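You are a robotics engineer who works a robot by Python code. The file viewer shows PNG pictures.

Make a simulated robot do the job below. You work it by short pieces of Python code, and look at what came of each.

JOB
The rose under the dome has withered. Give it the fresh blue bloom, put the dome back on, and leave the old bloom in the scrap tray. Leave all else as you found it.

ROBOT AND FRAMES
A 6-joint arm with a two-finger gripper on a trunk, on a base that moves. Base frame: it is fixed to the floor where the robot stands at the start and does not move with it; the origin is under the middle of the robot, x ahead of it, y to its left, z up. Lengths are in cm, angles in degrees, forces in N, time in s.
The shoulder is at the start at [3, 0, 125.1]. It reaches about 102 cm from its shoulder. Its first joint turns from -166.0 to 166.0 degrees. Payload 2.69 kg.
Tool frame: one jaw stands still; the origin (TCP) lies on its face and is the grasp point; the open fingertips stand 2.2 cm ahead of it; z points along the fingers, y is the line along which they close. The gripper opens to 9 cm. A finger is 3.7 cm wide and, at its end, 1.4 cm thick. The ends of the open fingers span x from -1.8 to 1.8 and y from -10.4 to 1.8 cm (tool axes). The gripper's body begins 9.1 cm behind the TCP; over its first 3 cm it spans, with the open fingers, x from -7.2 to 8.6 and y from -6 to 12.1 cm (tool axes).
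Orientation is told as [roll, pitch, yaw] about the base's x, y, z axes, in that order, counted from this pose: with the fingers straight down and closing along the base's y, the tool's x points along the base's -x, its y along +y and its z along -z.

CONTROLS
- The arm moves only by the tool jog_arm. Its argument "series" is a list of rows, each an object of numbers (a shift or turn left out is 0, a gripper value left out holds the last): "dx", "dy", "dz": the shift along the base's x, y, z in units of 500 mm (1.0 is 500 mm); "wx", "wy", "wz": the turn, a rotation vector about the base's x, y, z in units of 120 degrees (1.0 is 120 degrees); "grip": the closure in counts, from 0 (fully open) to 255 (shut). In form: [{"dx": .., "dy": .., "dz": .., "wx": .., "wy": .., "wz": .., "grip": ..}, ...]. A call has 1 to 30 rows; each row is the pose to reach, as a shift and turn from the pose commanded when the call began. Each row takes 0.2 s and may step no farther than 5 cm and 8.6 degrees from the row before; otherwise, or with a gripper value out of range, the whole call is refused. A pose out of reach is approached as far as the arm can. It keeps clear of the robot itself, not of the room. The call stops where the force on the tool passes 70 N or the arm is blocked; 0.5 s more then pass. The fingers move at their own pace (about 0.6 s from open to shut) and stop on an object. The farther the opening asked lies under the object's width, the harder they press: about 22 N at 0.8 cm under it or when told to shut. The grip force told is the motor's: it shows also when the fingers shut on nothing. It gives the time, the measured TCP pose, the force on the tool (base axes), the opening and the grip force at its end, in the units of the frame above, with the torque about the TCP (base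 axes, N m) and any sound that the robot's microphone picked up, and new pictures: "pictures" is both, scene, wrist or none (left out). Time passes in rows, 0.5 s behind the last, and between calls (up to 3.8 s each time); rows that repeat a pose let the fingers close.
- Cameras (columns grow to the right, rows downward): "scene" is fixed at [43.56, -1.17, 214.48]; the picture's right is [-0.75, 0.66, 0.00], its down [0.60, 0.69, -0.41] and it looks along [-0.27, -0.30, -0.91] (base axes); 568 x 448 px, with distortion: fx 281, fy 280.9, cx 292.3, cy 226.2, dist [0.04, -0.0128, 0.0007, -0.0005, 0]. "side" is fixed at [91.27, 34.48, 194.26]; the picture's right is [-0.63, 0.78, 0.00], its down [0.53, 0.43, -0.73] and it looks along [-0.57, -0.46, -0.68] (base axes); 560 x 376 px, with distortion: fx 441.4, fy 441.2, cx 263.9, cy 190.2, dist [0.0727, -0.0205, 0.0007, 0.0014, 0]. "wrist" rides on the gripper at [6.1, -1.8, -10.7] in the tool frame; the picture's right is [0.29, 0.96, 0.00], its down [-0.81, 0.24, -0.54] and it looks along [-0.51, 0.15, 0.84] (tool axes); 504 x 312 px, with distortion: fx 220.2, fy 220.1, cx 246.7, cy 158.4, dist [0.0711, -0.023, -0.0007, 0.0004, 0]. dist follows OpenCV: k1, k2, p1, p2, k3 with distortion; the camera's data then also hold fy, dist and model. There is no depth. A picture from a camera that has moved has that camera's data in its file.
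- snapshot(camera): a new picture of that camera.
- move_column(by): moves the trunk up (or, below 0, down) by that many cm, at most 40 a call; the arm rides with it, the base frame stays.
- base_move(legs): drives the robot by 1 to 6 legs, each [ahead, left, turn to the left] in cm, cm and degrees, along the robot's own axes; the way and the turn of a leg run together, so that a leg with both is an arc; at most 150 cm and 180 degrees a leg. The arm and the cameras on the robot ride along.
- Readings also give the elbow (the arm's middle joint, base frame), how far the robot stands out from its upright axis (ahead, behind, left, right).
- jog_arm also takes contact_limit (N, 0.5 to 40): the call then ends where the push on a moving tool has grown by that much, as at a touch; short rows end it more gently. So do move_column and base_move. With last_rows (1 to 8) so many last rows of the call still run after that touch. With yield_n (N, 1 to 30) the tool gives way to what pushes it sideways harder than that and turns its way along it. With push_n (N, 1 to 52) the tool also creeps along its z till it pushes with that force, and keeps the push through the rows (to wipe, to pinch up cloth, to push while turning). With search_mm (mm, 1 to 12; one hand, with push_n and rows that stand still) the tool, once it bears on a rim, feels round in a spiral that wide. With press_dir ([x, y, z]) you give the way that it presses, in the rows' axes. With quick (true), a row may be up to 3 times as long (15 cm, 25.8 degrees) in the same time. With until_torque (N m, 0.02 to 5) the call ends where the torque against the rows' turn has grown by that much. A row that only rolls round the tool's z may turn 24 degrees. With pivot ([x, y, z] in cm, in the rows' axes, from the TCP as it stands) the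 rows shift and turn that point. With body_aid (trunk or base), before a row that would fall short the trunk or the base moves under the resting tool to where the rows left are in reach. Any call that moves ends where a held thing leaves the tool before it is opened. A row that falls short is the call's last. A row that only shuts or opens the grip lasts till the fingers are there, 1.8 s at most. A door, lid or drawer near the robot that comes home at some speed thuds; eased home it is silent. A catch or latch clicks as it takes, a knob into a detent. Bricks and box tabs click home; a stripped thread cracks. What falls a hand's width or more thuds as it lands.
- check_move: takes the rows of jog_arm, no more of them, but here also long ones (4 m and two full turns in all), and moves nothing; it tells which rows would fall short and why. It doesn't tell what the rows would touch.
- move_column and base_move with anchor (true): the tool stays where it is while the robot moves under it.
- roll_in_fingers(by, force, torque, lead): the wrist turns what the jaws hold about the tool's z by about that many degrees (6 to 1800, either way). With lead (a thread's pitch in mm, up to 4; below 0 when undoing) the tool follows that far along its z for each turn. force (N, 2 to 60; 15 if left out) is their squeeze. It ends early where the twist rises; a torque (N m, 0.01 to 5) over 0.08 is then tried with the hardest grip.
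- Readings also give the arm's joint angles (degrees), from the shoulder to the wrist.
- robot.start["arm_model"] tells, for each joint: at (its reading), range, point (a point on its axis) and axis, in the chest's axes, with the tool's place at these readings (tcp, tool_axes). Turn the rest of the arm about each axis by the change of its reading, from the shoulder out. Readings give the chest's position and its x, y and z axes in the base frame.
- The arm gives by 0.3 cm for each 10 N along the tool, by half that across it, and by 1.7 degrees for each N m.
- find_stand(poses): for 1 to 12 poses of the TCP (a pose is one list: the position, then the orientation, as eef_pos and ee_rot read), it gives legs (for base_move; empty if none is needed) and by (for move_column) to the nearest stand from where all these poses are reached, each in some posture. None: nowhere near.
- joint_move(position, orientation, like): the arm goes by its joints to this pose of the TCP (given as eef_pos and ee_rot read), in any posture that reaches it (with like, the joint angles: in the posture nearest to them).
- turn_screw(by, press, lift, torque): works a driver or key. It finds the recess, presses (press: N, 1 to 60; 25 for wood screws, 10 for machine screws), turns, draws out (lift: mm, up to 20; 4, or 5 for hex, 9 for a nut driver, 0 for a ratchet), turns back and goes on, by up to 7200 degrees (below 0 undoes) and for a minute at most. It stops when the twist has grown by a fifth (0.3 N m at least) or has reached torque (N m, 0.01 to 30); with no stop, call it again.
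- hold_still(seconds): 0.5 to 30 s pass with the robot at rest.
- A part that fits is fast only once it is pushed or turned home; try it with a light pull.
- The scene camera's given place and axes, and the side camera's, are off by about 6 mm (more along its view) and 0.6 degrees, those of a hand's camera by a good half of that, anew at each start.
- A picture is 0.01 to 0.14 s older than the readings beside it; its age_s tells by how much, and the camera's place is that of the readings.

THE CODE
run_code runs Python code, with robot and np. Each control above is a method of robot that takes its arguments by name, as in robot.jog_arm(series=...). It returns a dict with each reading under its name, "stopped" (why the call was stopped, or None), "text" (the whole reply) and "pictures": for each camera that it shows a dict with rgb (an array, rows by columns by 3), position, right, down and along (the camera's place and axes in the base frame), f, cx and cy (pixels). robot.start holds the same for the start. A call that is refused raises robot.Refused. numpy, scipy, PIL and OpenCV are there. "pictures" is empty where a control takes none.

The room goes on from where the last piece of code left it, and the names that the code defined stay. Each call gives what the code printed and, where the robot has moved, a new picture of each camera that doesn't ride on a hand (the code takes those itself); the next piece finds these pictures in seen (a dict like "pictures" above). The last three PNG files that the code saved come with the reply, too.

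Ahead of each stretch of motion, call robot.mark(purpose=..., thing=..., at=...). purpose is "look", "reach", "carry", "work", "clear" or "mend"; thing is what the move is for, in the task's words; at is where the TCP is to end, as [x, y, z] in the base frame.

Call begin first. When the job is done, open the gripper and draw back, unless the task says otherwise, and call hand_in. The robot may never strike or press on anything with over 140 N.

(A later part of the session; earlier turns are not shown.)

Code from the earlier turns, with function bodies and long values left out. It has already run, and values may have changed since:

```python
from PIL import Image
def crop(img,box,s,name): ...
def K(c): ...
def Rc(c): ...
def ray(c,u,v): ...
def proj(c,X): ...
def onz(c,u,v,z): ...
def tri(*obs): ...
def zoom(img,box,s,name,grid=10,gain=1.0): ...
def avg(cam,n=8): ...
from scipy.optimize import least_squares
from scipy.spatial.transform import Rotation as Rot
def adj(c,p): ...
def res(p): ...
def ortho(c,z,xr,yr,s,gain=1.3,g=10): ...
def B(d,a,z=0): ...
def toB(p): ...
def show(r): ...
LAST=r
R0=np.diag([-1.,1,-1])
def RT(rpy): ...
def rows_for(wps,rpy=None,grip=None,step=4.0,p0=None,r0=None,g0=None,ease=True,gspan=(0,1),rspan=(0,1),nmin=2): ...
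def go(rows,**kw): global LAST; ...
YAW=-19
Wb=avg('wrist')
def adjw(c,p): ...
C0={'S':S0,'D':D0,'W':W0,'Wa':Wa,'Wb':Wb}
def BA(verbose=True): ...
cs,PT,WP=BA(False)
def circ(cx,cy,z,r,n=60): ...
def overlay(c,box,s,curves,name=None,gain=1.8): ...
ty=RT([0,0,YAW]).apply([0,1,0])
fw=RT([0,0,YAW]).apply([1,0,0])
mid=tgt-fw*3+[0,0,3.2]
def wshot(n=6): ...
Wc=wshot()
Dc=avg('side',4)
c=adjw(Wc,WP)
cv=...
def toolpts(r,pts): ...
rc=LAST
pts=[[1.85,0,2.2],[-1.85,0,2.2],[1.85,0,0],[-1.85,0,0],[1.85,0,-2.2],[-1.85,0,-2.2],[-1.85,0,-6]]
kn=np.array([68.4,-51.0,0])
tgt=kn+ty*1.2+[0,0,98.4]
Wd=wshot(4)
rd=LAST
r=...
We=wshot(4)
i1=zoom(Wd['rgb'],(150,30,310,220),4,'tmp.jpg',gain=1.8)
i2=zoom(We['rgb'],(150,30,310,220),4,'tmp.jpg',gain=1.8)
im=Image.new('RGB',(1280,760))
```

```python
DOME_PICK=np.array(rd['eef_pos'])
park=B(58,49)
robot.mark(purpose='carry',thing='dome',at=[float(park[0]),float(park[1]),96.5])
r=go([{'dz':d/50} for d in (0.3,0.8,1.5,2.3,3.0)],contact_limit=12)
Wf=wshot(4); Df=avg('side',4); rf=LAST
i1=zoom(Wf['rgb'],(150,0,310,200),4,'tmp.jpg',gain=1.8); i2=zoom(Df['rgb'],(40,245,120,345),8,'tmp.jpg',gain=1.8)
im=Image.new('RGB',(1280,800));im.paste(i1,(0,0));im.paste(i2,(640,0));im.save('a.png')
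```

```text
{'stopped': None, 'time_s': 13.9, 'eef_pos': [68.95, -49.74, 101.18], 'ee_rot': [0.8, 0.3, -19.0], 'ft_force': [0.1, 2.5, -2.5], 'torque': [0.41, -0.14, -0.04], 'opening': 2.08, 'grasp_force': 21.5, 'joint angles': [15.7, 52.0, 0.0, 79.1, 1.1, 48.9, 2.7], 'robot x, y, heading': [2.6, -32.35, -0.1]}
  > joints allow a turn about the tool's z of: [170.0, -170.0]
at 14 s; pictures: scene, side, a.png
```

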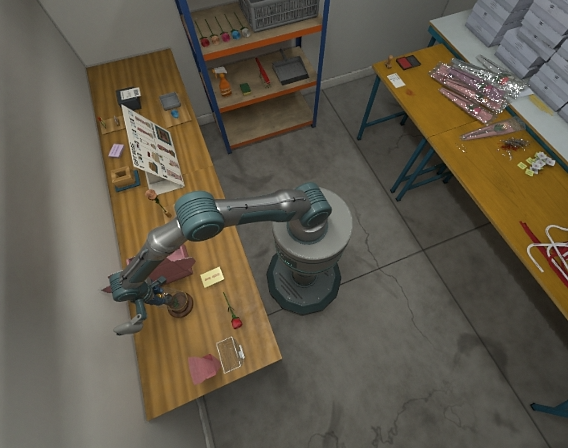

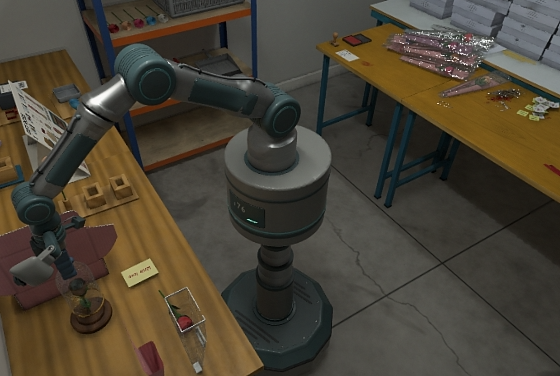

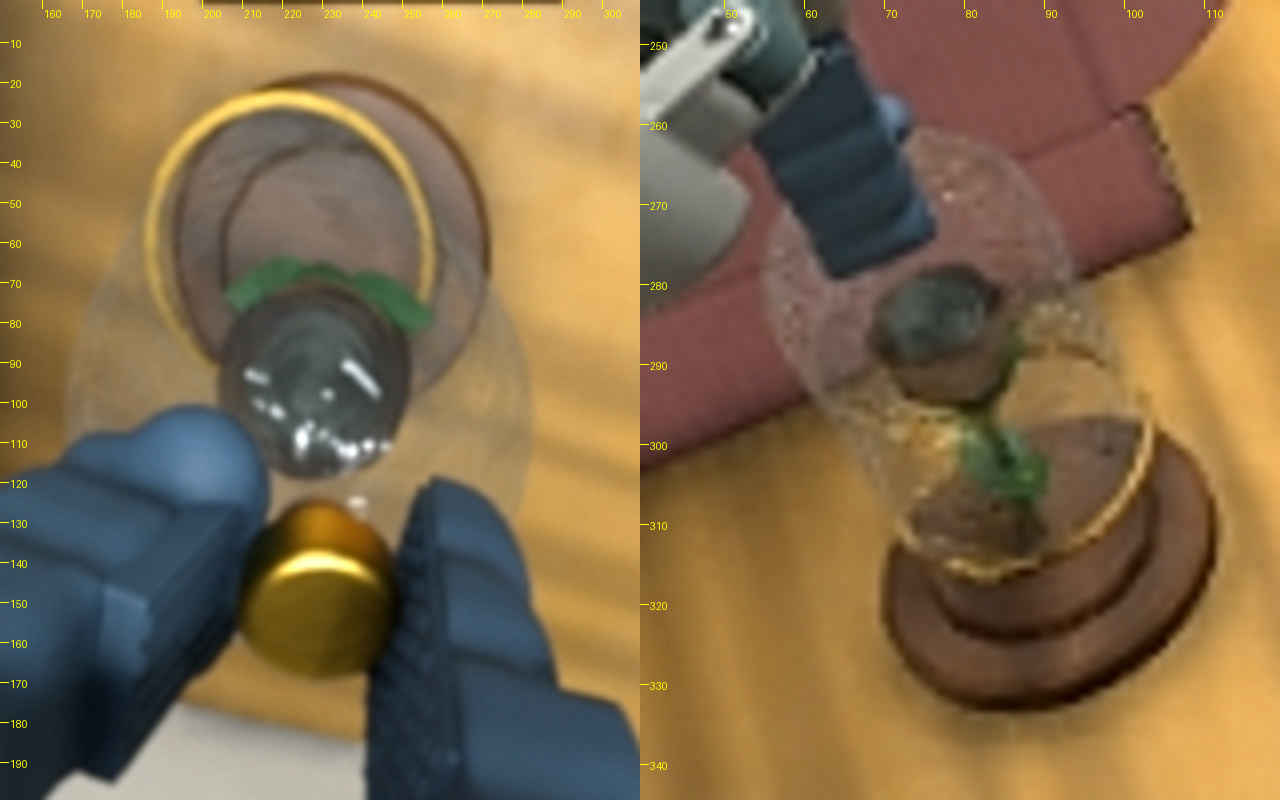

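```python
def turn_rows(axis,deg,n,shift=(0,0,0)):
    rows=[]
    for i in range(1,n+1):
        w_=np.array(axis)*deg*i/n/120; d=np.array(shift)*i/n/50
        rows.append(dict(wx=float(w_[0]),wy=float(w_[1]),wz=float(w_[2]),dx=float(d[0]),dy=float(d[1]),dz=float(d[2])))
    return rows
robot.mark(purpose='mend',thing='dome',at=[68.9,-49.8,101.3])
r=go(turn_rows(fw,4.5,4))
Wg=wshot(4); Dg=avg('side',4); rg=LAST
def two(W,D,name='a.png',wb=(150,0,310,200),db=(40,245,120,345)):
    i1=zoom(W['rgb'],wb,4,'tmp.jpg',gain=1.8); i2=zoom(D['rgb'],db,8,'tmp.jpg',gain=1.8)
    im=Image.new('RGB',(i1.width+i2.width,max(i1.height,i2.height)));im.paste(i1,(0,0));im.paste(i2,(i1.width,0));im.save(name)
two(Wg,Dg)
```

```text
{'stopped': None, 'time_s': 15.3, 'eef_pos': [68.83, -49.75, 101.36], 'ee_rot': [4.4, 0.1, -19.0], 'ft_force': [0.0, 0.0, -1.6], 'torque': [0.01, -0.04, 0.01], 'opening': 2.03, 'grasp_force': 21.5, 'joint angles': [17.1, 52.0, 0.0, 79.1, 5.9, 49.0, -1.9], 'robot x, y, heading': [2.6, -32.35, -0.1]}
  > joints allow a turn about the tool's z of: [170.0, -170.0]
at 15 s; pictures: scene, side, a.png
```

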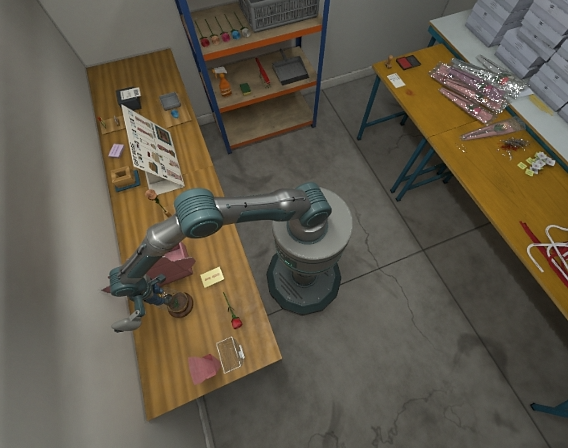

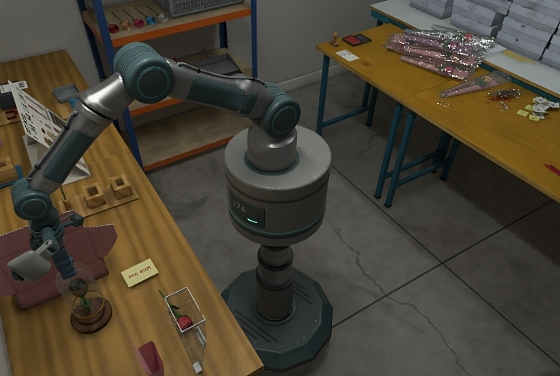

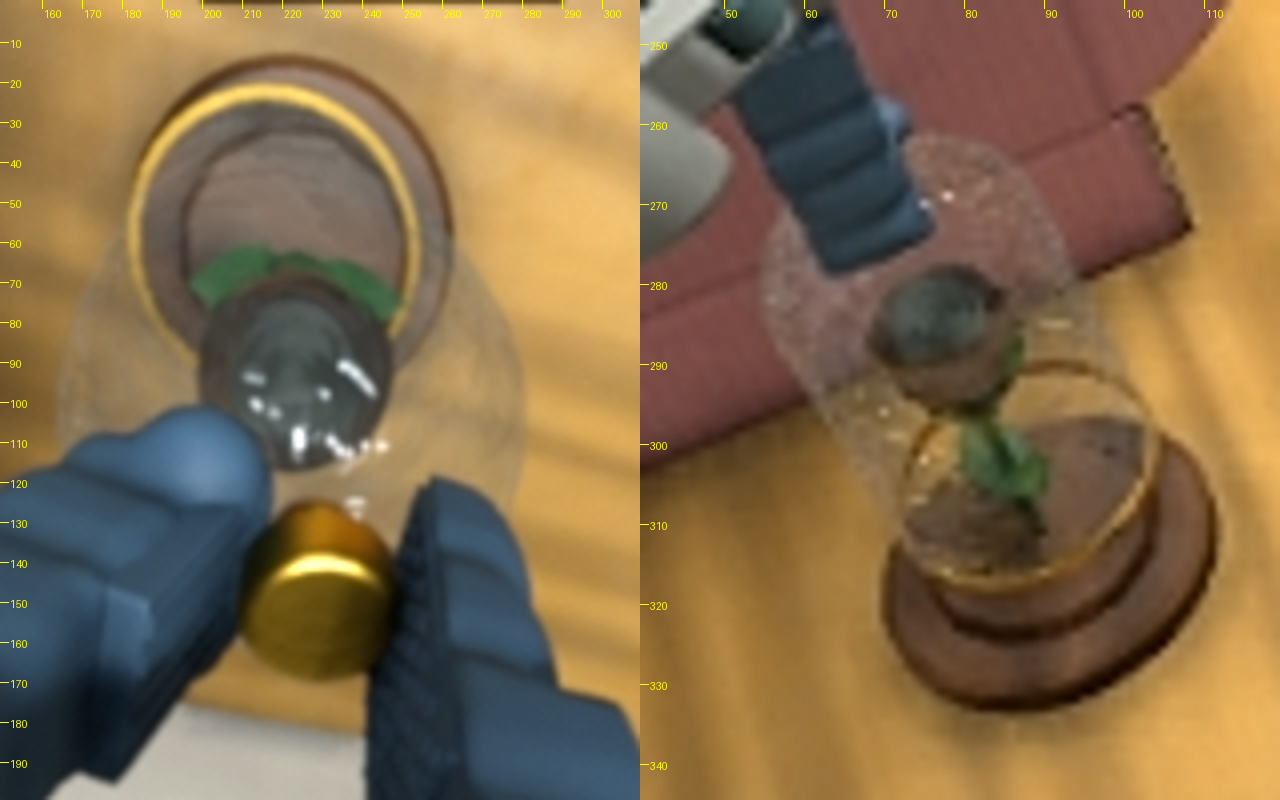

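```python
from scipy.ndimage import map_coordinates, gaussian_filter
def ringpts(W,cu,cv,r0,r1,angs,fn=None,mode='max'):
    im=W['rgb'].astype(float)
    f=fn(im) if fn else im[...,0]+im[...,1]-2*im[...,2]*0.9
    out=[]
    for a in np.radians(angs):
        rr=np.arange(r0,r1,0.1); u=cu+rr*np.cos(a); v=cv-rr*np.sin(a)
        p=map_coordinates(f,[v,u],order=3)
        if mode=='max': i=np.argmax(p)
        elif mode=='min': i=np.argmin(p)
        elif mode=='rise': i=np.argmax(np.gradient(p))
        elif mode=='fall': i=np.argmin(np.gradient(p))
        out.append((u[i],v[i]))
    return np.array(out)
def fitcirc(cp,X0,r0,fix_r=False,fix_z=False,normal=(0,0,1)):
    nrm=np.array(normal,float); nrm/=np.linalg.norm(nrm)
    def res(p):
        X=np.array([p[0],p[1],X0[2] if fix_z else p[2]]); rr=r0 if fix_r else p[3]; out=[]
        for c,pts in cp:
            for u,v in pts:
                d=ray(c,u,v); t=((X-c['position'])@nrm)/(d@nrm); Q=c['position']+t*d
                out.append((np.linalg.norm(Q-X)-rr)*c['f']/t)
        return np.r_[out,1e-3*(p[2]-X0[2]),1e-3*(p[3]-r0)]
    s=least_squares(res,[*X0,r0],loss='soft_l1',f_scale=0.3)
    return s.x.round(3),np.sqrt(np.mean(s.fun**2)).round(2)
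pb=ringpts(Wb,220.7,116.3,17,24,range(-20,200,10))
pc=ringpts(Wc,233,65,25,35,range(-20,205,10))
pd_=ringpts(Wd,235,68,28,38,range(-20,205,10))
pg=ringpts(Wg,217.5,59,30,40,range(-20,215,10))
pf=ringpts(Wf,222,59,30,40,range(-10,215,10))
A_=lambda W: adjw(W,WP)
print(fitcirc([(A_(Wb),pb),(A_(Wc),pc),(A_(Wd),pd_)],[68.2,-51,77.8],4.3))
for rr in (4.2,4.3):
  for W,p in ((Wb,pb),(Wc,pc),(Wd,pd_),(Wf,pf),(Wg,pg)): print(rr,fitcirc([(A_(W),p)],[68.2,-51,78],rr,fix_r=True))
br=lambda im: im.sum(2)
qg=ringpts(Wg,222.5,57,35,50,range(-10,125,10),fn=br,mode='rise'); qd=ringpts(Wd,235.5,66,36,50,range(-10,190,10),fn=br,mode='rise')
qc=ringpts(Wc,234,62,33,46,range(-10,190,10),fn=br,mode='rise')
for W,p in ((Wc,qc),(Wd,qd),(Wg,qg)): print('base',fitcirc([(A_(W),p)],[68.2,-51,77],5.7,fix_z=True))
for W,uv,rr in ((Wd,(224,147),rd),(Wg,(229.3,153),rg)): print(onz(A_(W),*uv,rr['eef_pos'][2]))
```

```text
(array([ 68.297, -51.09 ,  78.16 ,   4.43 ]), np.float64(0.23))
4.2 (array([ 67.446, -50.729,  80.341,   4.2  ]), np.float64(0.08))
4.2 (array([ 67.997, -50.998,  79.936,   4.2  ]), np.float64(0.07))
4.2 (array([ 67.924, -51.028,  79.789,   4.2  ]), np.float64(0.06))
4.2 (array([ 66.984, -52.071,  83.294,   4.2  ]), np.float64(0.08))
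4.2 (array([ 67.204, -51.613,  83.205,   4.2  ]), np.float64(0.13))
4.3 (array([ 67.83 , -50.857,  79.39 ,   4.3  ]), np.float64(0.08))
4.3 (array([ 68.144, -51.043,  79.141,   4.3  ]), np.float64(0.07))
4.3 (array([ 68.065, -51.064,  79.081,   4.3  ]), np.float64(0.06))
4.3 (array([ 67.102, -52.132,  82.602,   4.3  ]), np.float64(0.08))
4.3 (array([ 67.334, -51.642,  82.513,   4.3  ]), np.float64(0.13))
base (array([ 68.368, -51.115,  77.   ,   5.845]), np.float64(0.1))
base (array([ 68.347, -51.146,  77.   ,   5.898]), np.float64(0.13))
base (array([ 67.778, -50.581,  77.   ,   5.248]), np.float64(1.26))
[ 68.2819215  -51.00550218  98.4       ]
[ 68.61494184 -50.75115882 101.36      ]
at 15 s; pictures: none, as the robot has not moved
```

```python
qg=ringpts(Wg,222.5,57,37,48,range(0,100,6),fn=br,mode='rise')
print('base',fitcirc([(A_(Wg),qg)],[68.2,-51,77],5.87,fix_z=True,fix_r=True))
Rd=Rot.from_rotvec(np.radians(fw*3.2-ty*1.5))*RT(LAST['ee_rot']); RPY_D=Rd.as_euler('xyz',degrees=True); print(RPY_D)
p=np.array(LAST['eef_pos'])
robot.mark(purpose='carry',thing='dome',at=[float(park[0]),float(park[1]),97.0])
top=np.array([p[0]-0.15,p[1]-0.45,116.0])
r=go(rows_for([[top[0],top[1],p[2]+3],top],RPY_D,step=1.6,rspan=(0,0.2)),contact_limit=5)
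Wh=wshot(4); Dh=avg('side',4); rh=LAST
two(Wh,Dh,db=(25,210,115,340))
ph=ringpts(Wh,217,59,30,40,range(-20,215,10))
print(fitcirc([(A_(Wh),ph)],[68.2,-51,96],4.43,fix_r=True),onz(A_(Wh),229.3,153,rh['eef_pos'][2]+.3))
```

```text
base (array([ 68.166, -51.16 ,  77.   ,   5.87 ]), np.float64(0.07))
[  7.60058957  -1.39937608 -19.03630388]
{'stopped': None, 'time_s': 22.0, 'eef_pos': [68.75, -50.42, 116.02], 'ee_rot': [7.8, -1.3, -19.0], 'ft_force': [-0.6, -0.2, -1.6], 'torque': [0.0, -0.06, 0.03], 'opening': 2.03, 'grasp_force': 22.0, 'joint angles': [18.7, 40.7, 0.0, 76.1, 8.8, 62.0, -3.7], 'robot x, y, heading': [2.6, -32.35, -0.1]}
  > joints allow a turn about the tool's z of: [170.0, -160.0]
(array([ 68.295, -51.231,  96.011,   4.43 ]), np.float64(0.1)) [ 68.33982804 -51.2473178  116.32      ]
at 22 s; pictures: scene, side, a.png
```

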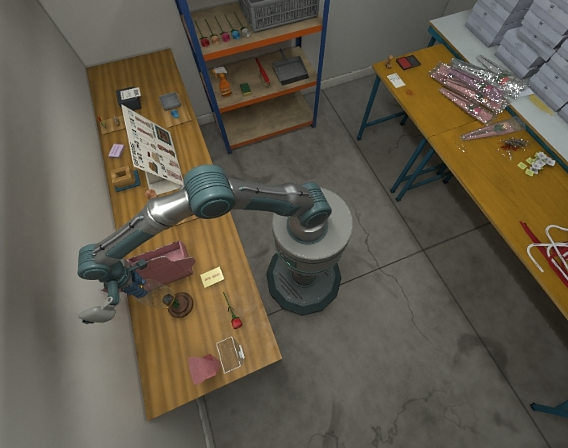

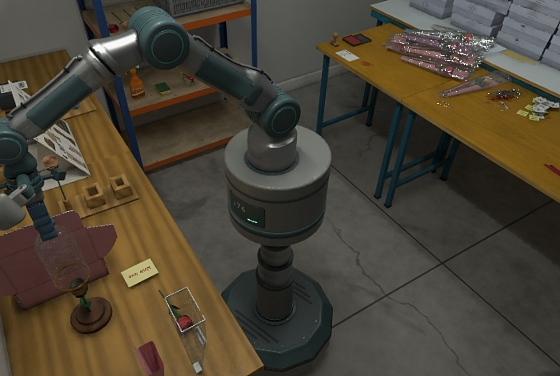

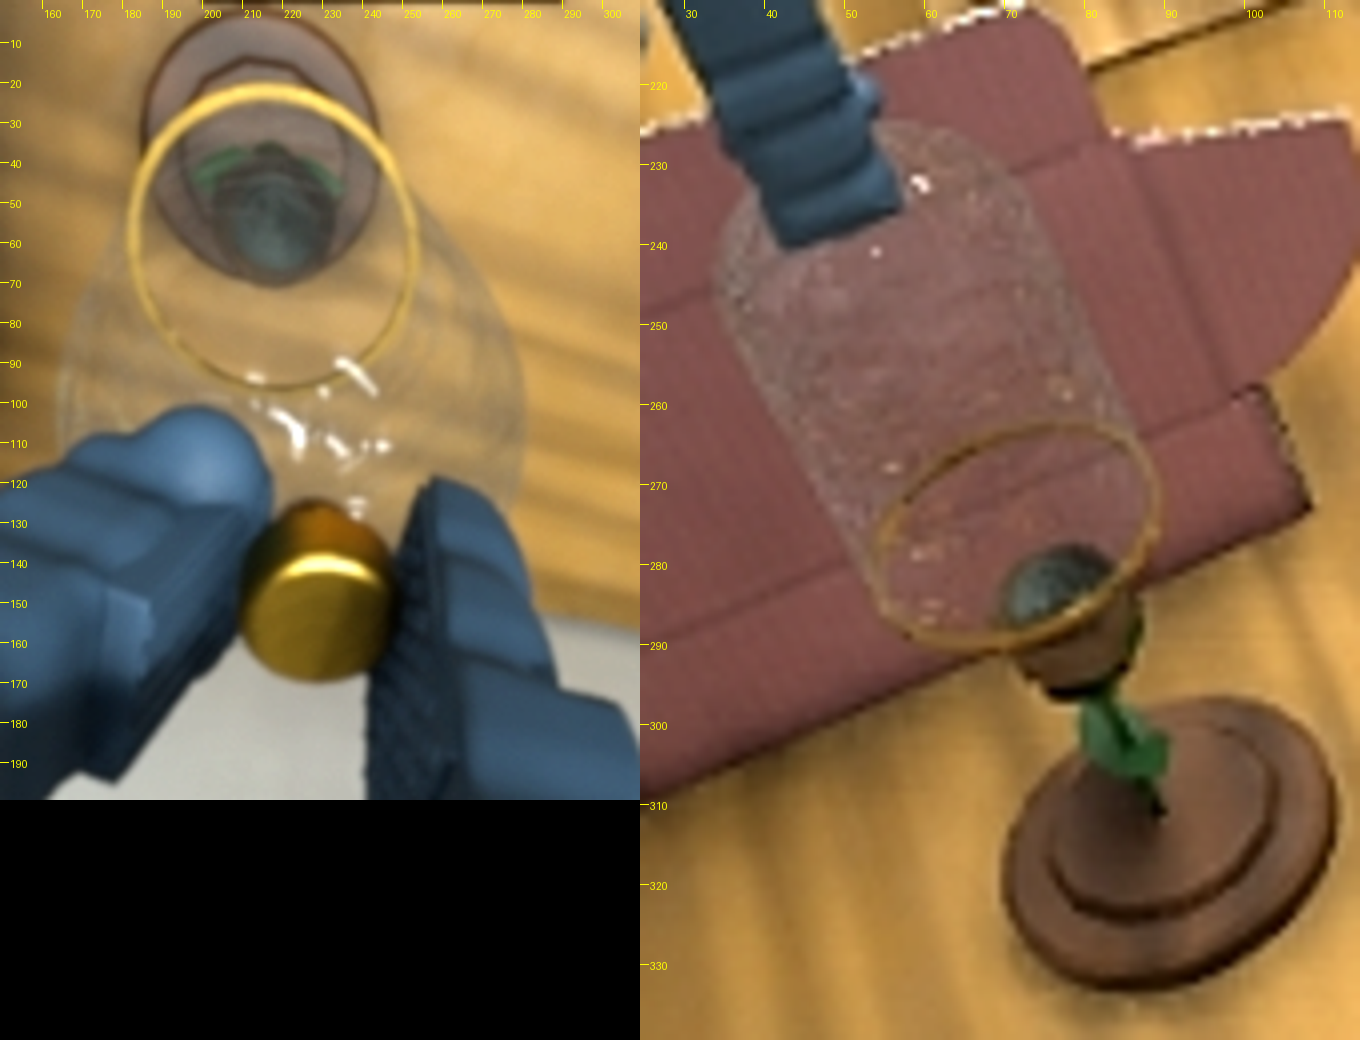

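```python
park=B(57.5,49)
rows=rows_for([B(72,24.6,116),B(61,28,113),B(56.5,39,107),B(57.5,48,101.5),park+[0,0,98.8]],RPY_D,step=3.2)
print(len(rows),robot.check_move(series=rows)['text'])
r=go(rows)
Wi=wshot(4)
if not r['stopped']:
    r=go([{'dz':-d/50} for d in np.arange(0.35,4.6,0.35)],contact_limit=2.5)
Wj=wshot(4); Dj=avg('side',4); rj=LAST
two(Wj,Dj,db=(90,170,170,280))
```

```text
18 every row is in reach
{'stopped': None, 'time_s': 26.1, 'eef_pos': [38.3, -64.96, 98.79], 'ee_rot': [7.7, -1.3, -19.0], 'ft_force': [0.1, 0.7, -1.4], 'torque': [0.03, 0.01, -0.02], 'opening': 2.03, 'grasp_force': 21.6, 'joint angles': [48.8, 37.2, 0.0, 118.4, 16.1, 27.9, -44.2], 'robot x, y, heading': [2.6, -32.35, -0.1]}
  > joints allow a turn about the tool's z of: [210.0, -130.0]
{'stopped': "stopped in row 10: the force on the tool changed by as much as was asked; the commanded pose now lies on the row's line, as far along as the tool got", 'time_s': 28.5, 'eef_pos': [38.26, -64.83, 96.09], 'ee_rot': [7.7, -1.3, -19.0], 'ft_force': [0.0, 0.4, -1.7], 'torque': [0.01, -0.02, -0.03], 'opening': 2.03, 'grasp_force': 22.4, 'joint angles': [48.7, 40.7, 0.0, 117.9, 17.8, 25.1, -46.1], 'robot x, y, heading': [2.6, -32.35, -0.1]}
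  > joints allow a turn about the tool's z of: [220.0, -120.0]
  > stopped in row 10: the force on the tool changed by as much as was asked; the commanded pose now lies on the row's line, as far along as the tool got
at 29 s; pictures: scene, side, a.png
```

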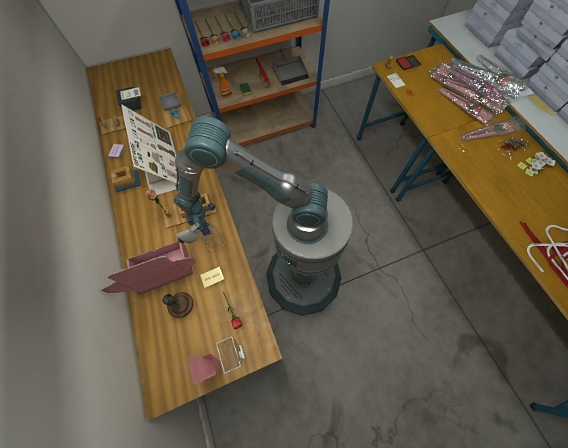

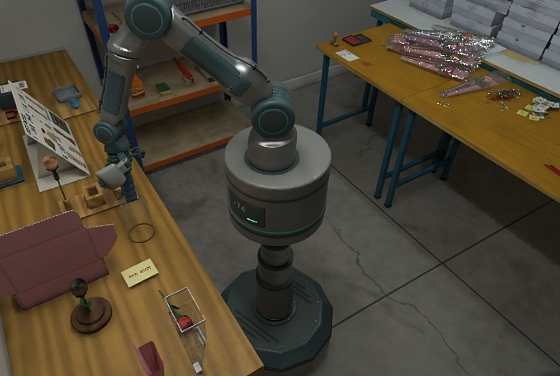

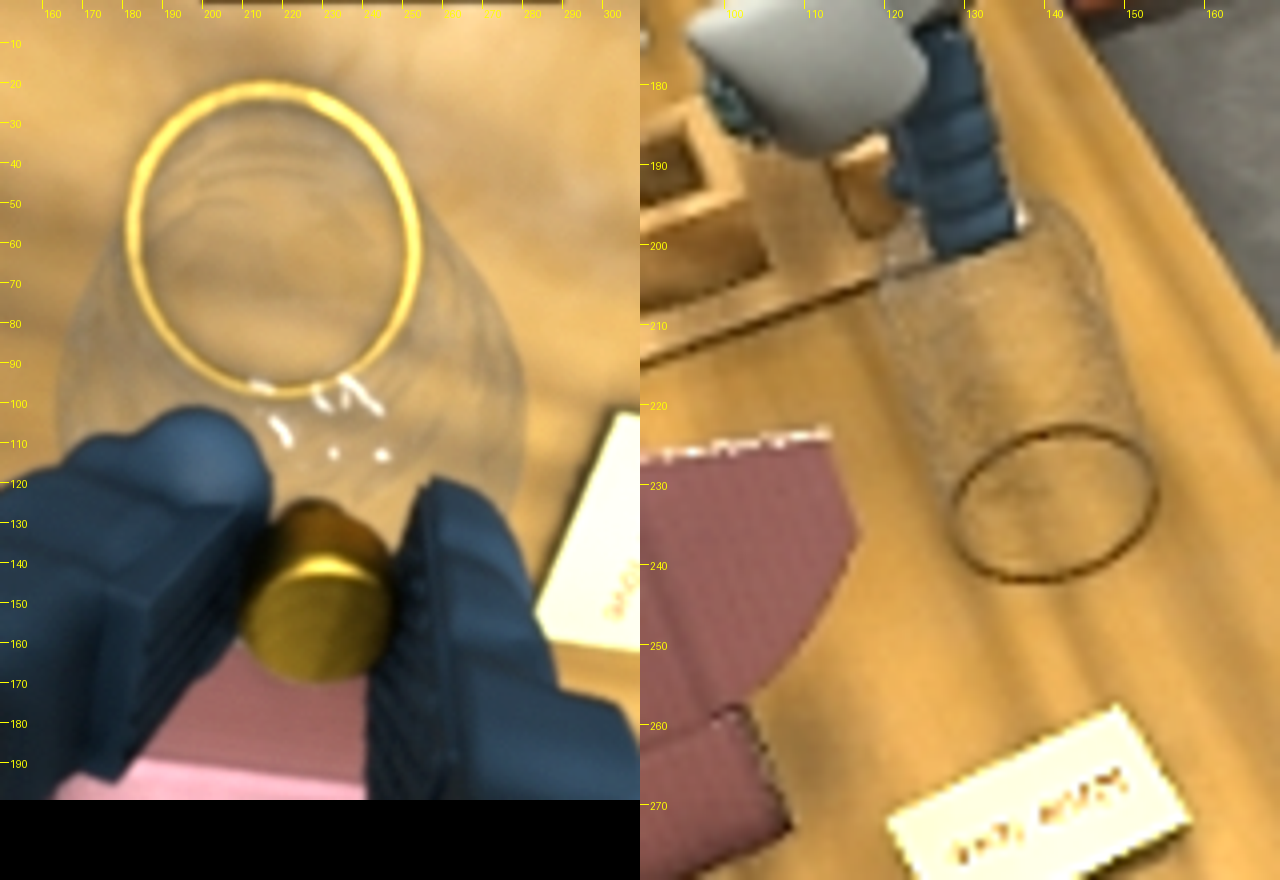

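```python
DOME_PARK=np.array(LAST['eef_pos'])
robot.mark(purpose='clear',thing='dome',at=[38.5,-64.3,102])
r=go([{'dz':-0.1/50},{'dz':-0.1/50,'grip':185},{'dz':-0.1/50,'grip':150},{'dz':-0.1/50,'grip':150}])
Wk=wshot(3)
p=np.array(LAST['eef_pos'])
robot.mark(purpose='reach',thing='old bloom',at=[68.9,-49.1,91.0])
rows=rows_for([p+ty*0.5+[0,0,1.2],p+ty*0.8+[0,0,5],B(57.5,42,104.5),B(61,28,103.5),B(71,23.6,100)],[0,0,YAW],grip=60,g0=150,gspan=(0.2,0.8),rspan=(0.15,0.8),step=3.5)
r=go(rows)
Wl=wshot(); Dl=avg('side',4); rl=LAST
zoom(Wl['rgb'],(140,70,280,220),7,'a.png',gain=1.9)
zoom(Wk['rgb'],(150,0,310,200),4,'b.png',gain=1.8)
def tool_ray(W,r,u,v):
    c=A_(W); Rm=(RT(r['ee_rot']).as_matrix()@R0)
    return Rm.T@(c['position']-r['eef_pos']), Rm.T@ray(c,u,v)
def onx(u,v,x):
    o,d=tool_ray(Wc,rc,u,v); return (o+d*(x-o[0])/d[0]).round(2)
for nm,q in {'fix':[(254,121),(241,159),(262,189),(242,236)],'5.8':[(146,108),(150,140),(133,134),(131,183)],'4.2':[(176,114),(176,147),(157,139),(152,187)],'2.0':[(212,126),(206,160),(187,149),(178,195)]}.items():
    print(nm,[onx(*uv,x).tolist() for uv,x in zip(q,(1.6,-1.6,1.6,-1.6))])
```

```text
{'stopped': None, 'time_s': 30.0, 'eef_pos': [38.26, -64.82, 96.06], 'ee_rot': [7.7, -1.4, -19.0], 'ft_force': [-0.3, 1.1, 1.8], 'torque': [-0.03, 0.01, -0.02], 'opening': 3.7, 'grasp_force': 0.0, 'joint angles': [48.8, 40.7, 0.0, 117.9, 18.0, 25.0, -46.3], 'robot x, y, heading': [2.6, -32.35, -0.1]}
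  > mean force: [-0.02, 0.53, 1.35]
  > joints allow a turn about the tool's z of: [220.0, -120.0]
{'stopped': None, 'time_s': 33.2, 'eef_pos': [59.53, -45.25, 99.96], 'ee_rot': [-0.2, -0.1, -19.0], 'ft_force': [0.6, -0.2, 0.0], 'torque': [0.01, 0.02, 0.03], 'opening': 6.92, 'grasp_force': 0.0, 'joint angles': [13.5, 42.4, 0.0, 102.6, -0.3, 34.7, 5.7], 'robot x, y, heading': [2.6, -32.35, -0.1]}
  > joints allow a turn about the tool's z of: [160.0, -170.0]
fix [[1.6, 0.15, 1.48], [-1.6, 0.25, 2.03], [1.6, 0.23, -4.81], [-1.6, 0.4, -4.41]]
5.8 [[1.6, -5.32, -0.77], [-1.6, -5.75, 1.57], [1.6, -4.89, -3.29], [-1.6, -5.18, -2.55]]
4.2 [[1.6, -4.0, -0.52], [-1.6, -4.12, 1.51], [1.6, -4.03, -3.22], [-1.6, -4.23, -2.53]]
2.0 [[1.6, -2.16, -0.75], [-1.6, -2.07, 0.87], [1.6, -2.83, -3.4], [-1.6, -2.93, -2.71]]
at 33 s; pictures: scene, side, a.png, b.png
```

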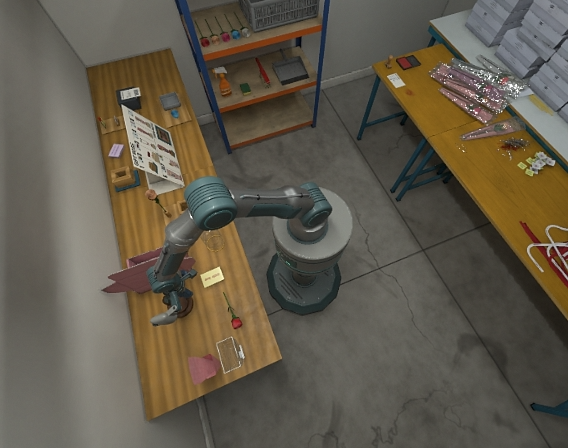

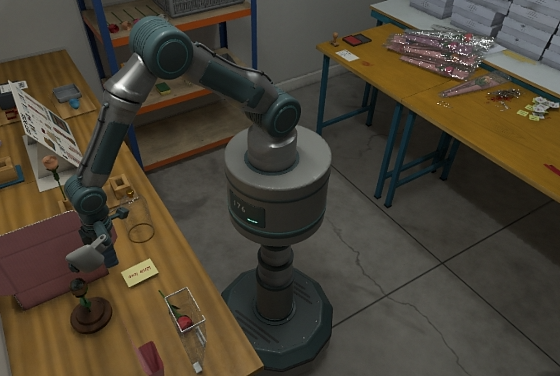

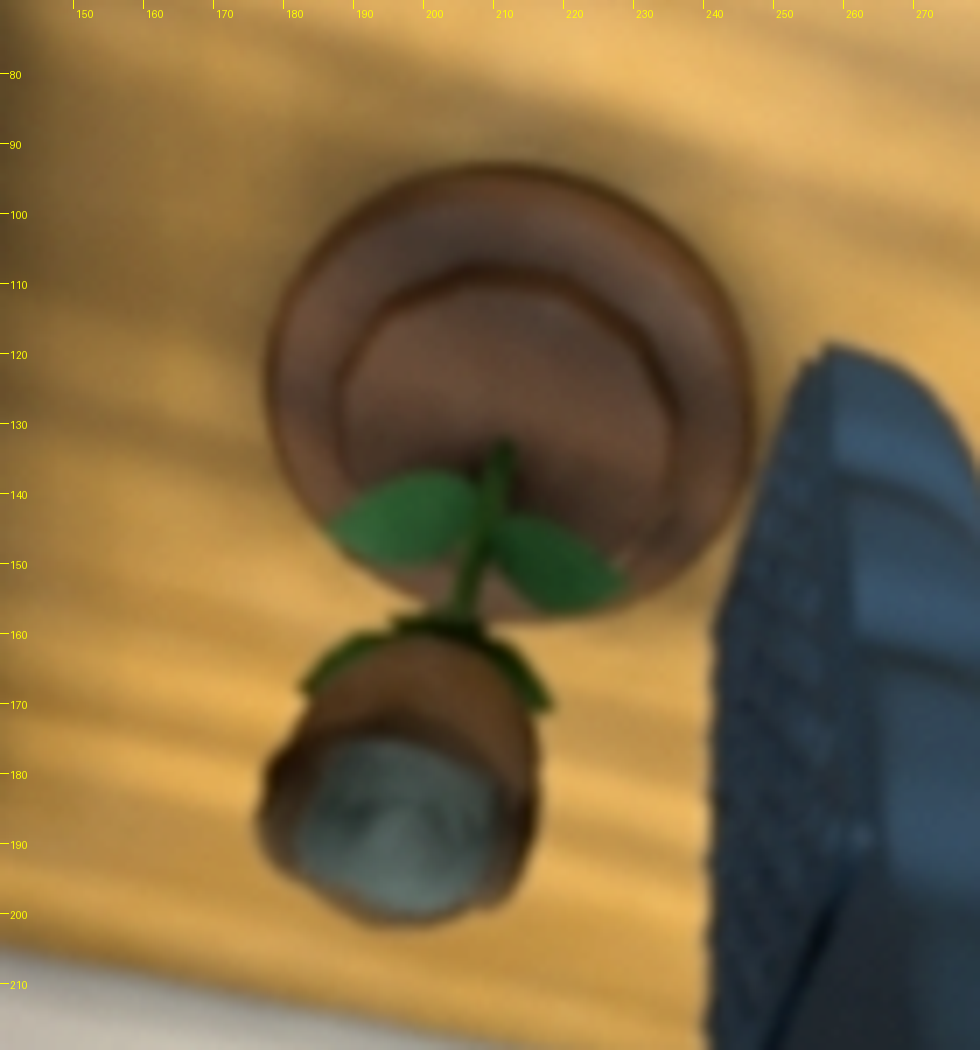

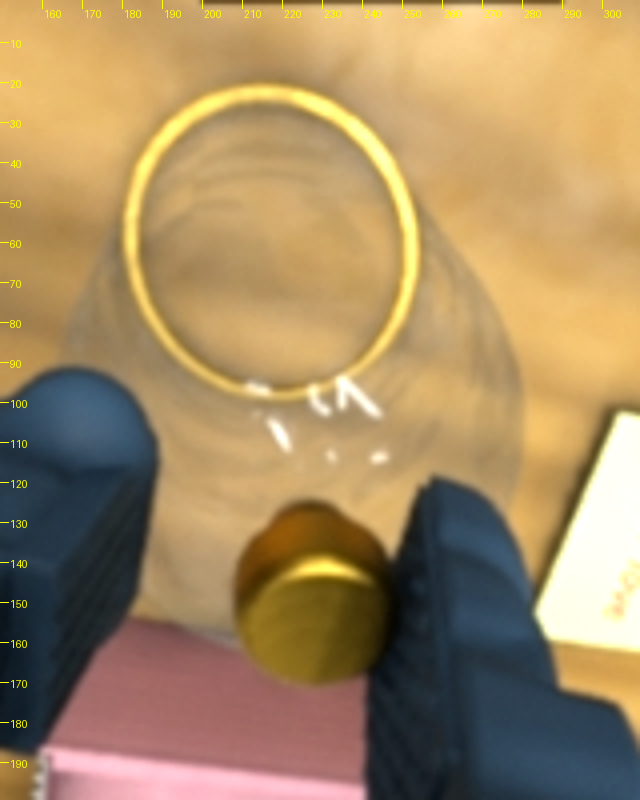

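```python
C0.update({'Wc':Wc,'Wd':Wd,'Wl':Wl})
zoom(Wl['rgb'],(0,0,504,312),3,'b.png',grid=20,gain=1.5)
def wcal():
    # ring views + knob top + face constraint
    views=[(Wb,pb),(Wc,pc),(Wd,pd_)]
    def res(p):
        w_=p[:6]; X=p[6:9]; rr=p[9]; Kt=p[10:13]; out=[]
        for W,pts in views:
            c=adjw(W,w_)
            for u,v in pts[::2]:
                d=ray(c,u,v); t=(X[2]-c['position'][2])/d[2]; Q=c['position']+t*d
                out.append((np.linalg.norm(Q-X)-rr)*c['f']/t/0.8)
        for W,uv in ((Wb,(206.8,179.6)),(Wc,(223.4,124.5)),(Wd,(224,147))): out+=list((proj(adjw(W,w_),Kt)[0]-uv)/0.7)
        out+=list((Kt[:2]-X[:2])/0.08)
        c=adjw(Wc,w_); Rm=(RT(rc['ee_rot']).as_matrix()@R0); o=Rm.T@(c['position']-rc['eef_pos'])
        for (u,v),x in zip([(254,121),(241,159),(262,189),(242,236)],(1.6,-1.6,1.6,-1.6)):
            d=Rm.T@ray(c,u,v); out.append((o+d*(x-o[0])/d[0])[1]/0.1)
        out+=list((w_-WP)/([.25]*3+[.2]*3))
        return np.array(out)
    s=least_squares(res,np.r_[WP,68.3,-51.1,78.1,4.43,68.3,-51,98.3]); print(s.x.round(2),s.cost); return s.x[:6]
WP2=wcal()
A_=lambda W: adjw(W,WP2)
ql=ringpts(Wl,212,126,28,42,range(-15,200,8),fn=br,mode='rise')
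print('base',fitcirc([(A_(Wl),ql),(A_(Wg),qg)],[68.2,-51,77],5.87))
qh=ringpts(Wh,215,35,25,38,list(range(-10,50,8))+list(range(130,190,8)),fn=br,mode='rise')
print('base',fitcirc([(A_(Wl),ql),(A_(Wg),qg),(A_(Wh),qh)],[68.2,-51,77],5.87))
bx=np.array([68.15,-51.35])
for z in (93,92,91,90,89,88,87,86,79,78): print(z,[proj(A_(W),[*bx,z])[0].round(1).tolist() for W in(Wl,Wg,Wh)])
cv=[(circ(*bx,92.2,2.05),'red'),(circ(*bx,90.5,2.05),'cyan'),(circ(*bx,88.5,1.6),'yellow'),(circ(*bx,77,5.87),'white'),(np.array([[*bx,78.8],[*bx,93]]),'white')]
i1=overlay(A_(Wl),(165,85,255,210),7,cv); i2=overlay(A_(Wg),(175,10,265,135),7,cv)
im=Image.new('RGB',(1260,875));im.paste(i1,(0,0));im.paste(i2,(630,0));im.save('a.png')
```

```text
[ -0.24  -0.22  -0.61  -0.12   0.31   0.27  68.19 -51.3   78.14   4.44
  68.22 -51.24  98.33] 3.977504632008017
base (array([ 68.079, -51.345,  76.757,   5.884]), np.float64(0.29))
base (array([ 68.084, -51.371,  76.723,   5.891]), np.float64(0.77))
93 [[194.3, 192.5], [223.1, 99.7], [218.7, 58.2]]
92 [[196.1, 186.5], [223.1, 96.0], [218.5, 56.6]]
91 [[197.8, 180.8], [223.2, 92.7], [218.3, 55.1]]
90 [[199.3, 175.6], [223.2, 89.6], [218.1, 53.7]]
89 [[200.8, 170.6], [223.3, 86.7], [217.9, 52.3]]
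88 [[202.2, 166.0], [223.3, 84.0], [217.7, 51.0]]
87 [[203.4, 161.6], [223.3, 81.5], [217.5, 49.7]]
86 [[204.6, 157.5], [223.4, 79.1], [217.4, 48.5]]
79 [[211.4, 134.2], [223.5, 66.1], [216.4, 41.3]]
78 [[212.2, 131.5], [223.5, 64.6], [216.3, 40.5]]
at 33 s; pictures: b.png, a.png
```

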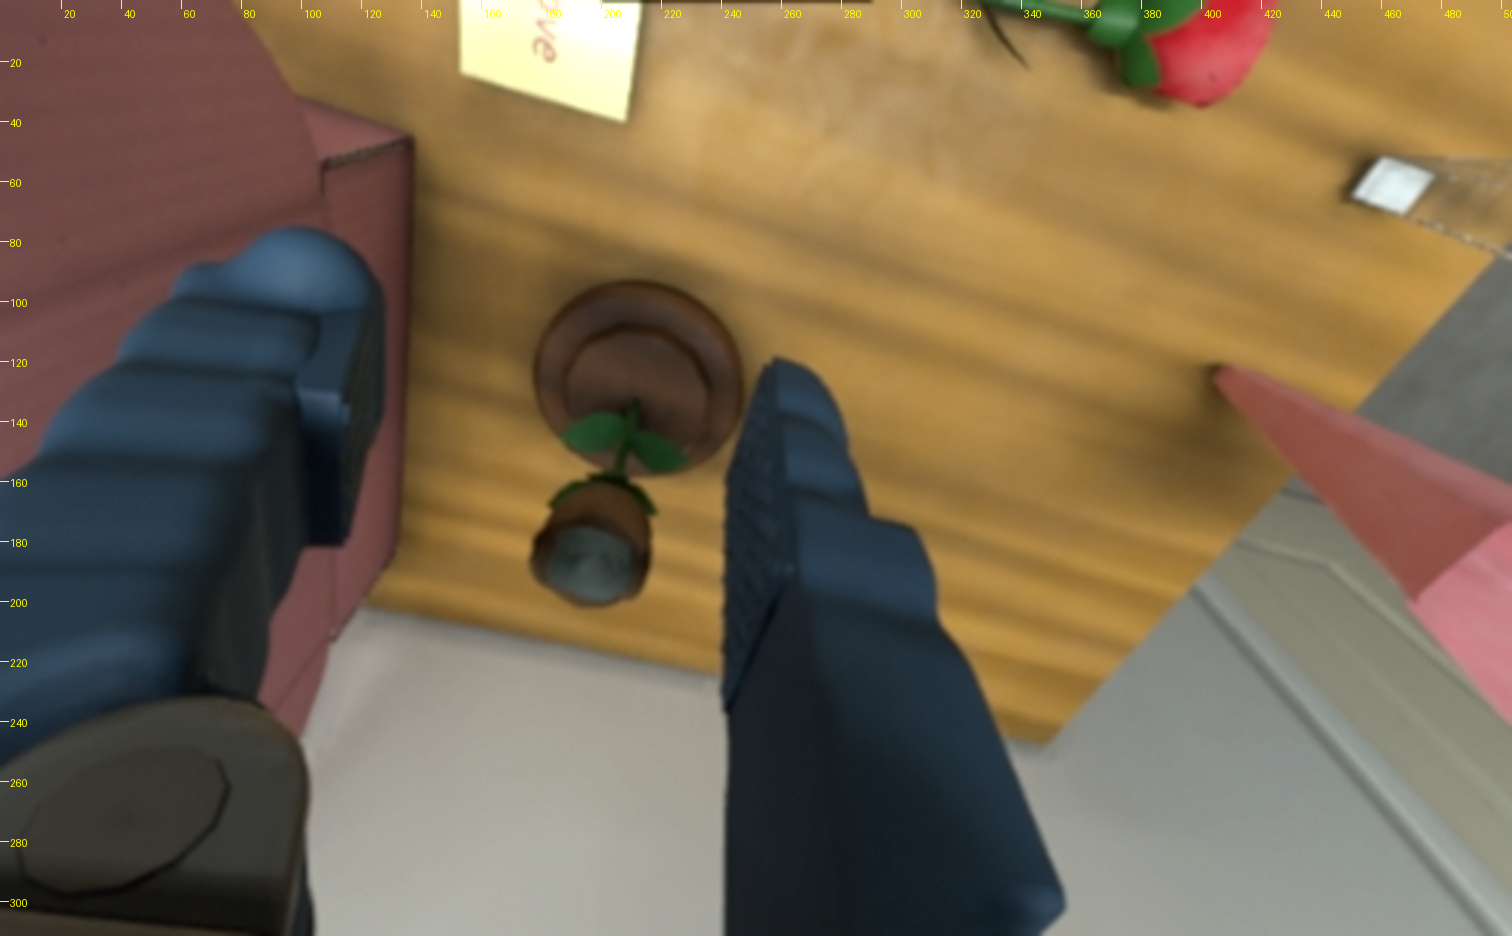

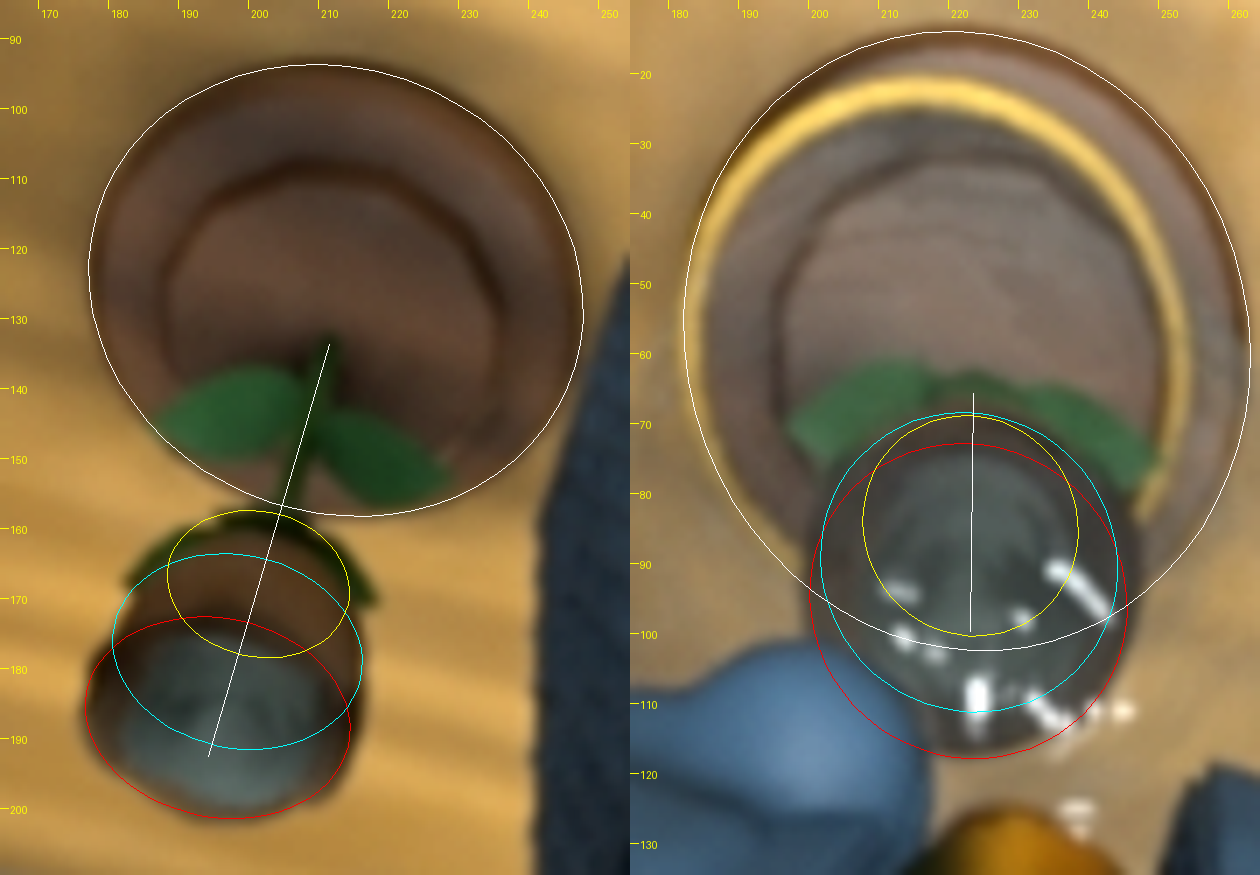

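```python
bx=np.array([68.15,-51.28,0])
pre=bx+ty*2.5+[0,0,95.2]
r=go(rows_for([pre-fw*2.5+[0,0,2.2],pre],[0,0,YAW],grip=80,step=2.5))
Wm=wshot(); rm=LAST
cv=[(circ(*bx[:2],92.2,2.15),'red'),(circ(*bx[:2],88.5,2.15),'yellow'),(circ(*bx[:2],76.8,5.88),'white')]
overlay(A_(Wm),(140,10,290,190),6,cv,'a.png',gain=2.2)
```

```text
{'stopped': None, 'time_s': 35.2, 'eef_pos': [68.95, -49.09, 95.2], 'ee_rot': [0.3, 0.0, -18.9], 'ft_force': [-0.3, 0.3, -0.9], 'torque': [0.02, 0.0, 0.01], 'opening': 6.19, 'grasp_force': 0.0, 'joint angles': [15.0, 57.3, 0.0, 78.8, 0.5, 43.6, 3.7], 'robot x, y, heading': [2.6, -32.35, -0.1]}
  > joints allow a turn about the tool's z of: [160.0, -170.0]
at 35 s; pictures: scene, side, a.png
```

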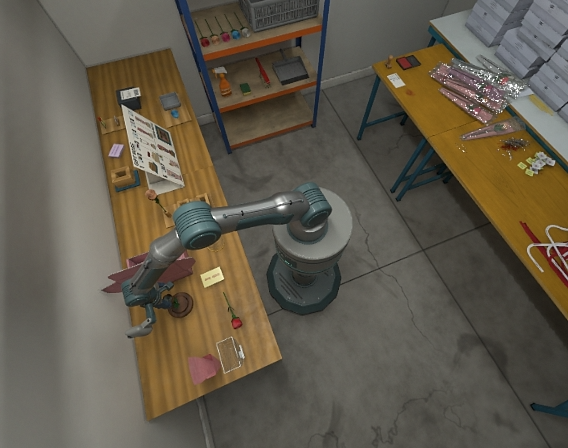

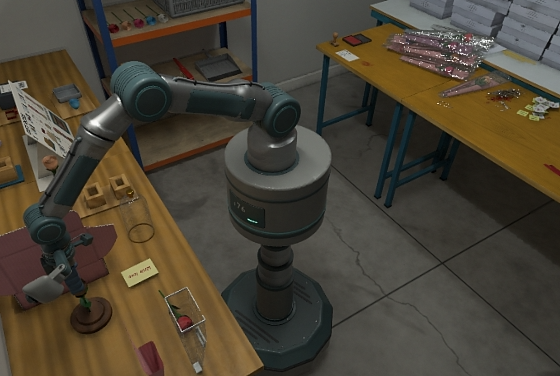

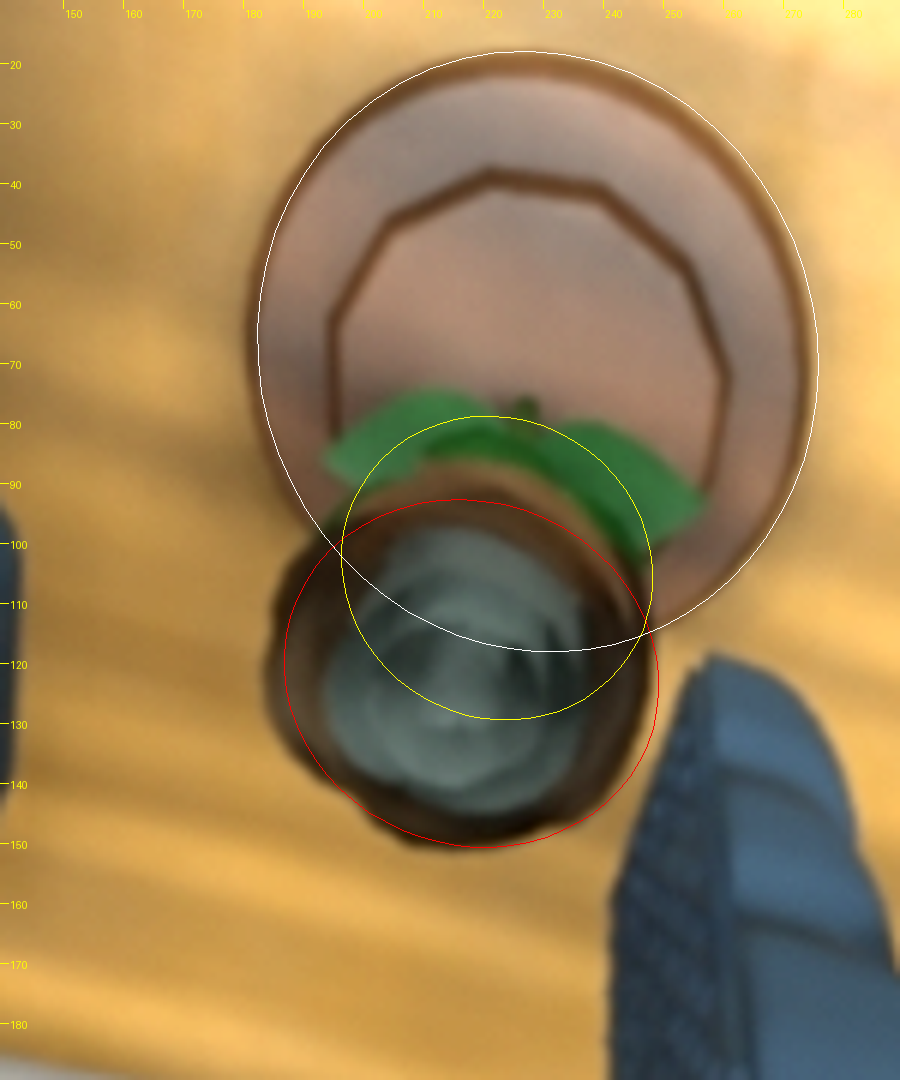

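```python
p=np.array(LAST['eef_pos'])
r=go(rows_for([p-ty*0.1+[0,0,-1.7],p-ty*0.22+[0,0,-3.6]],None,step=1.0),contact_limit=3)
Wn=wshot(4); rn=LAST
if not r['stopped']:
    r=go([{'grip':120},{'grip':165},{'grip':165}])
Wo=wshot(4); ro=LAST
i1=zoom(Wn['rgb'],(140,30,300,220),4,'tmp.jpg',gain=2); i2=zoom(Wo['rgb'],(140,30,300,220),4,'tmp.jpg',gain=2)
im=Image.new('RGB',(1280,760));im.paste(i1,(0,0));im.paste(i2,(640,0));im.save('a.png')
```

```text
{'stopped': "stopped in row 3: the force on the tool changed by as much as was asked; the commanded pose now lies on the row's line, as far along as the tool got", 'time_s': 36.4, 'eef_pos': [68.88, -49.22, 94.48], 'ee_rot': [0.4, -0.1, -18.9], 'ft_force': [0.3, 0.5, 0.3], 'torque': [0.0, 0.0, 0.01], 'opening': 6.19, 'grasp_force': 0.0, 'joint angles': [15.1, 58.1, 0.0, 78.7, 0.6, 42.9, 3.5], 'robot x, y, heading': [2.6, -32.35, -0.1]}
  > joints allow a turn about the tool's z of: [160.0, -170.0]
  > stopped in row 3: the force on the tool changed by as much as was asked; the commanded pose now lies on the row's line, as far along as the tool got
at 36 s; pictures: scene, side, a.png
```

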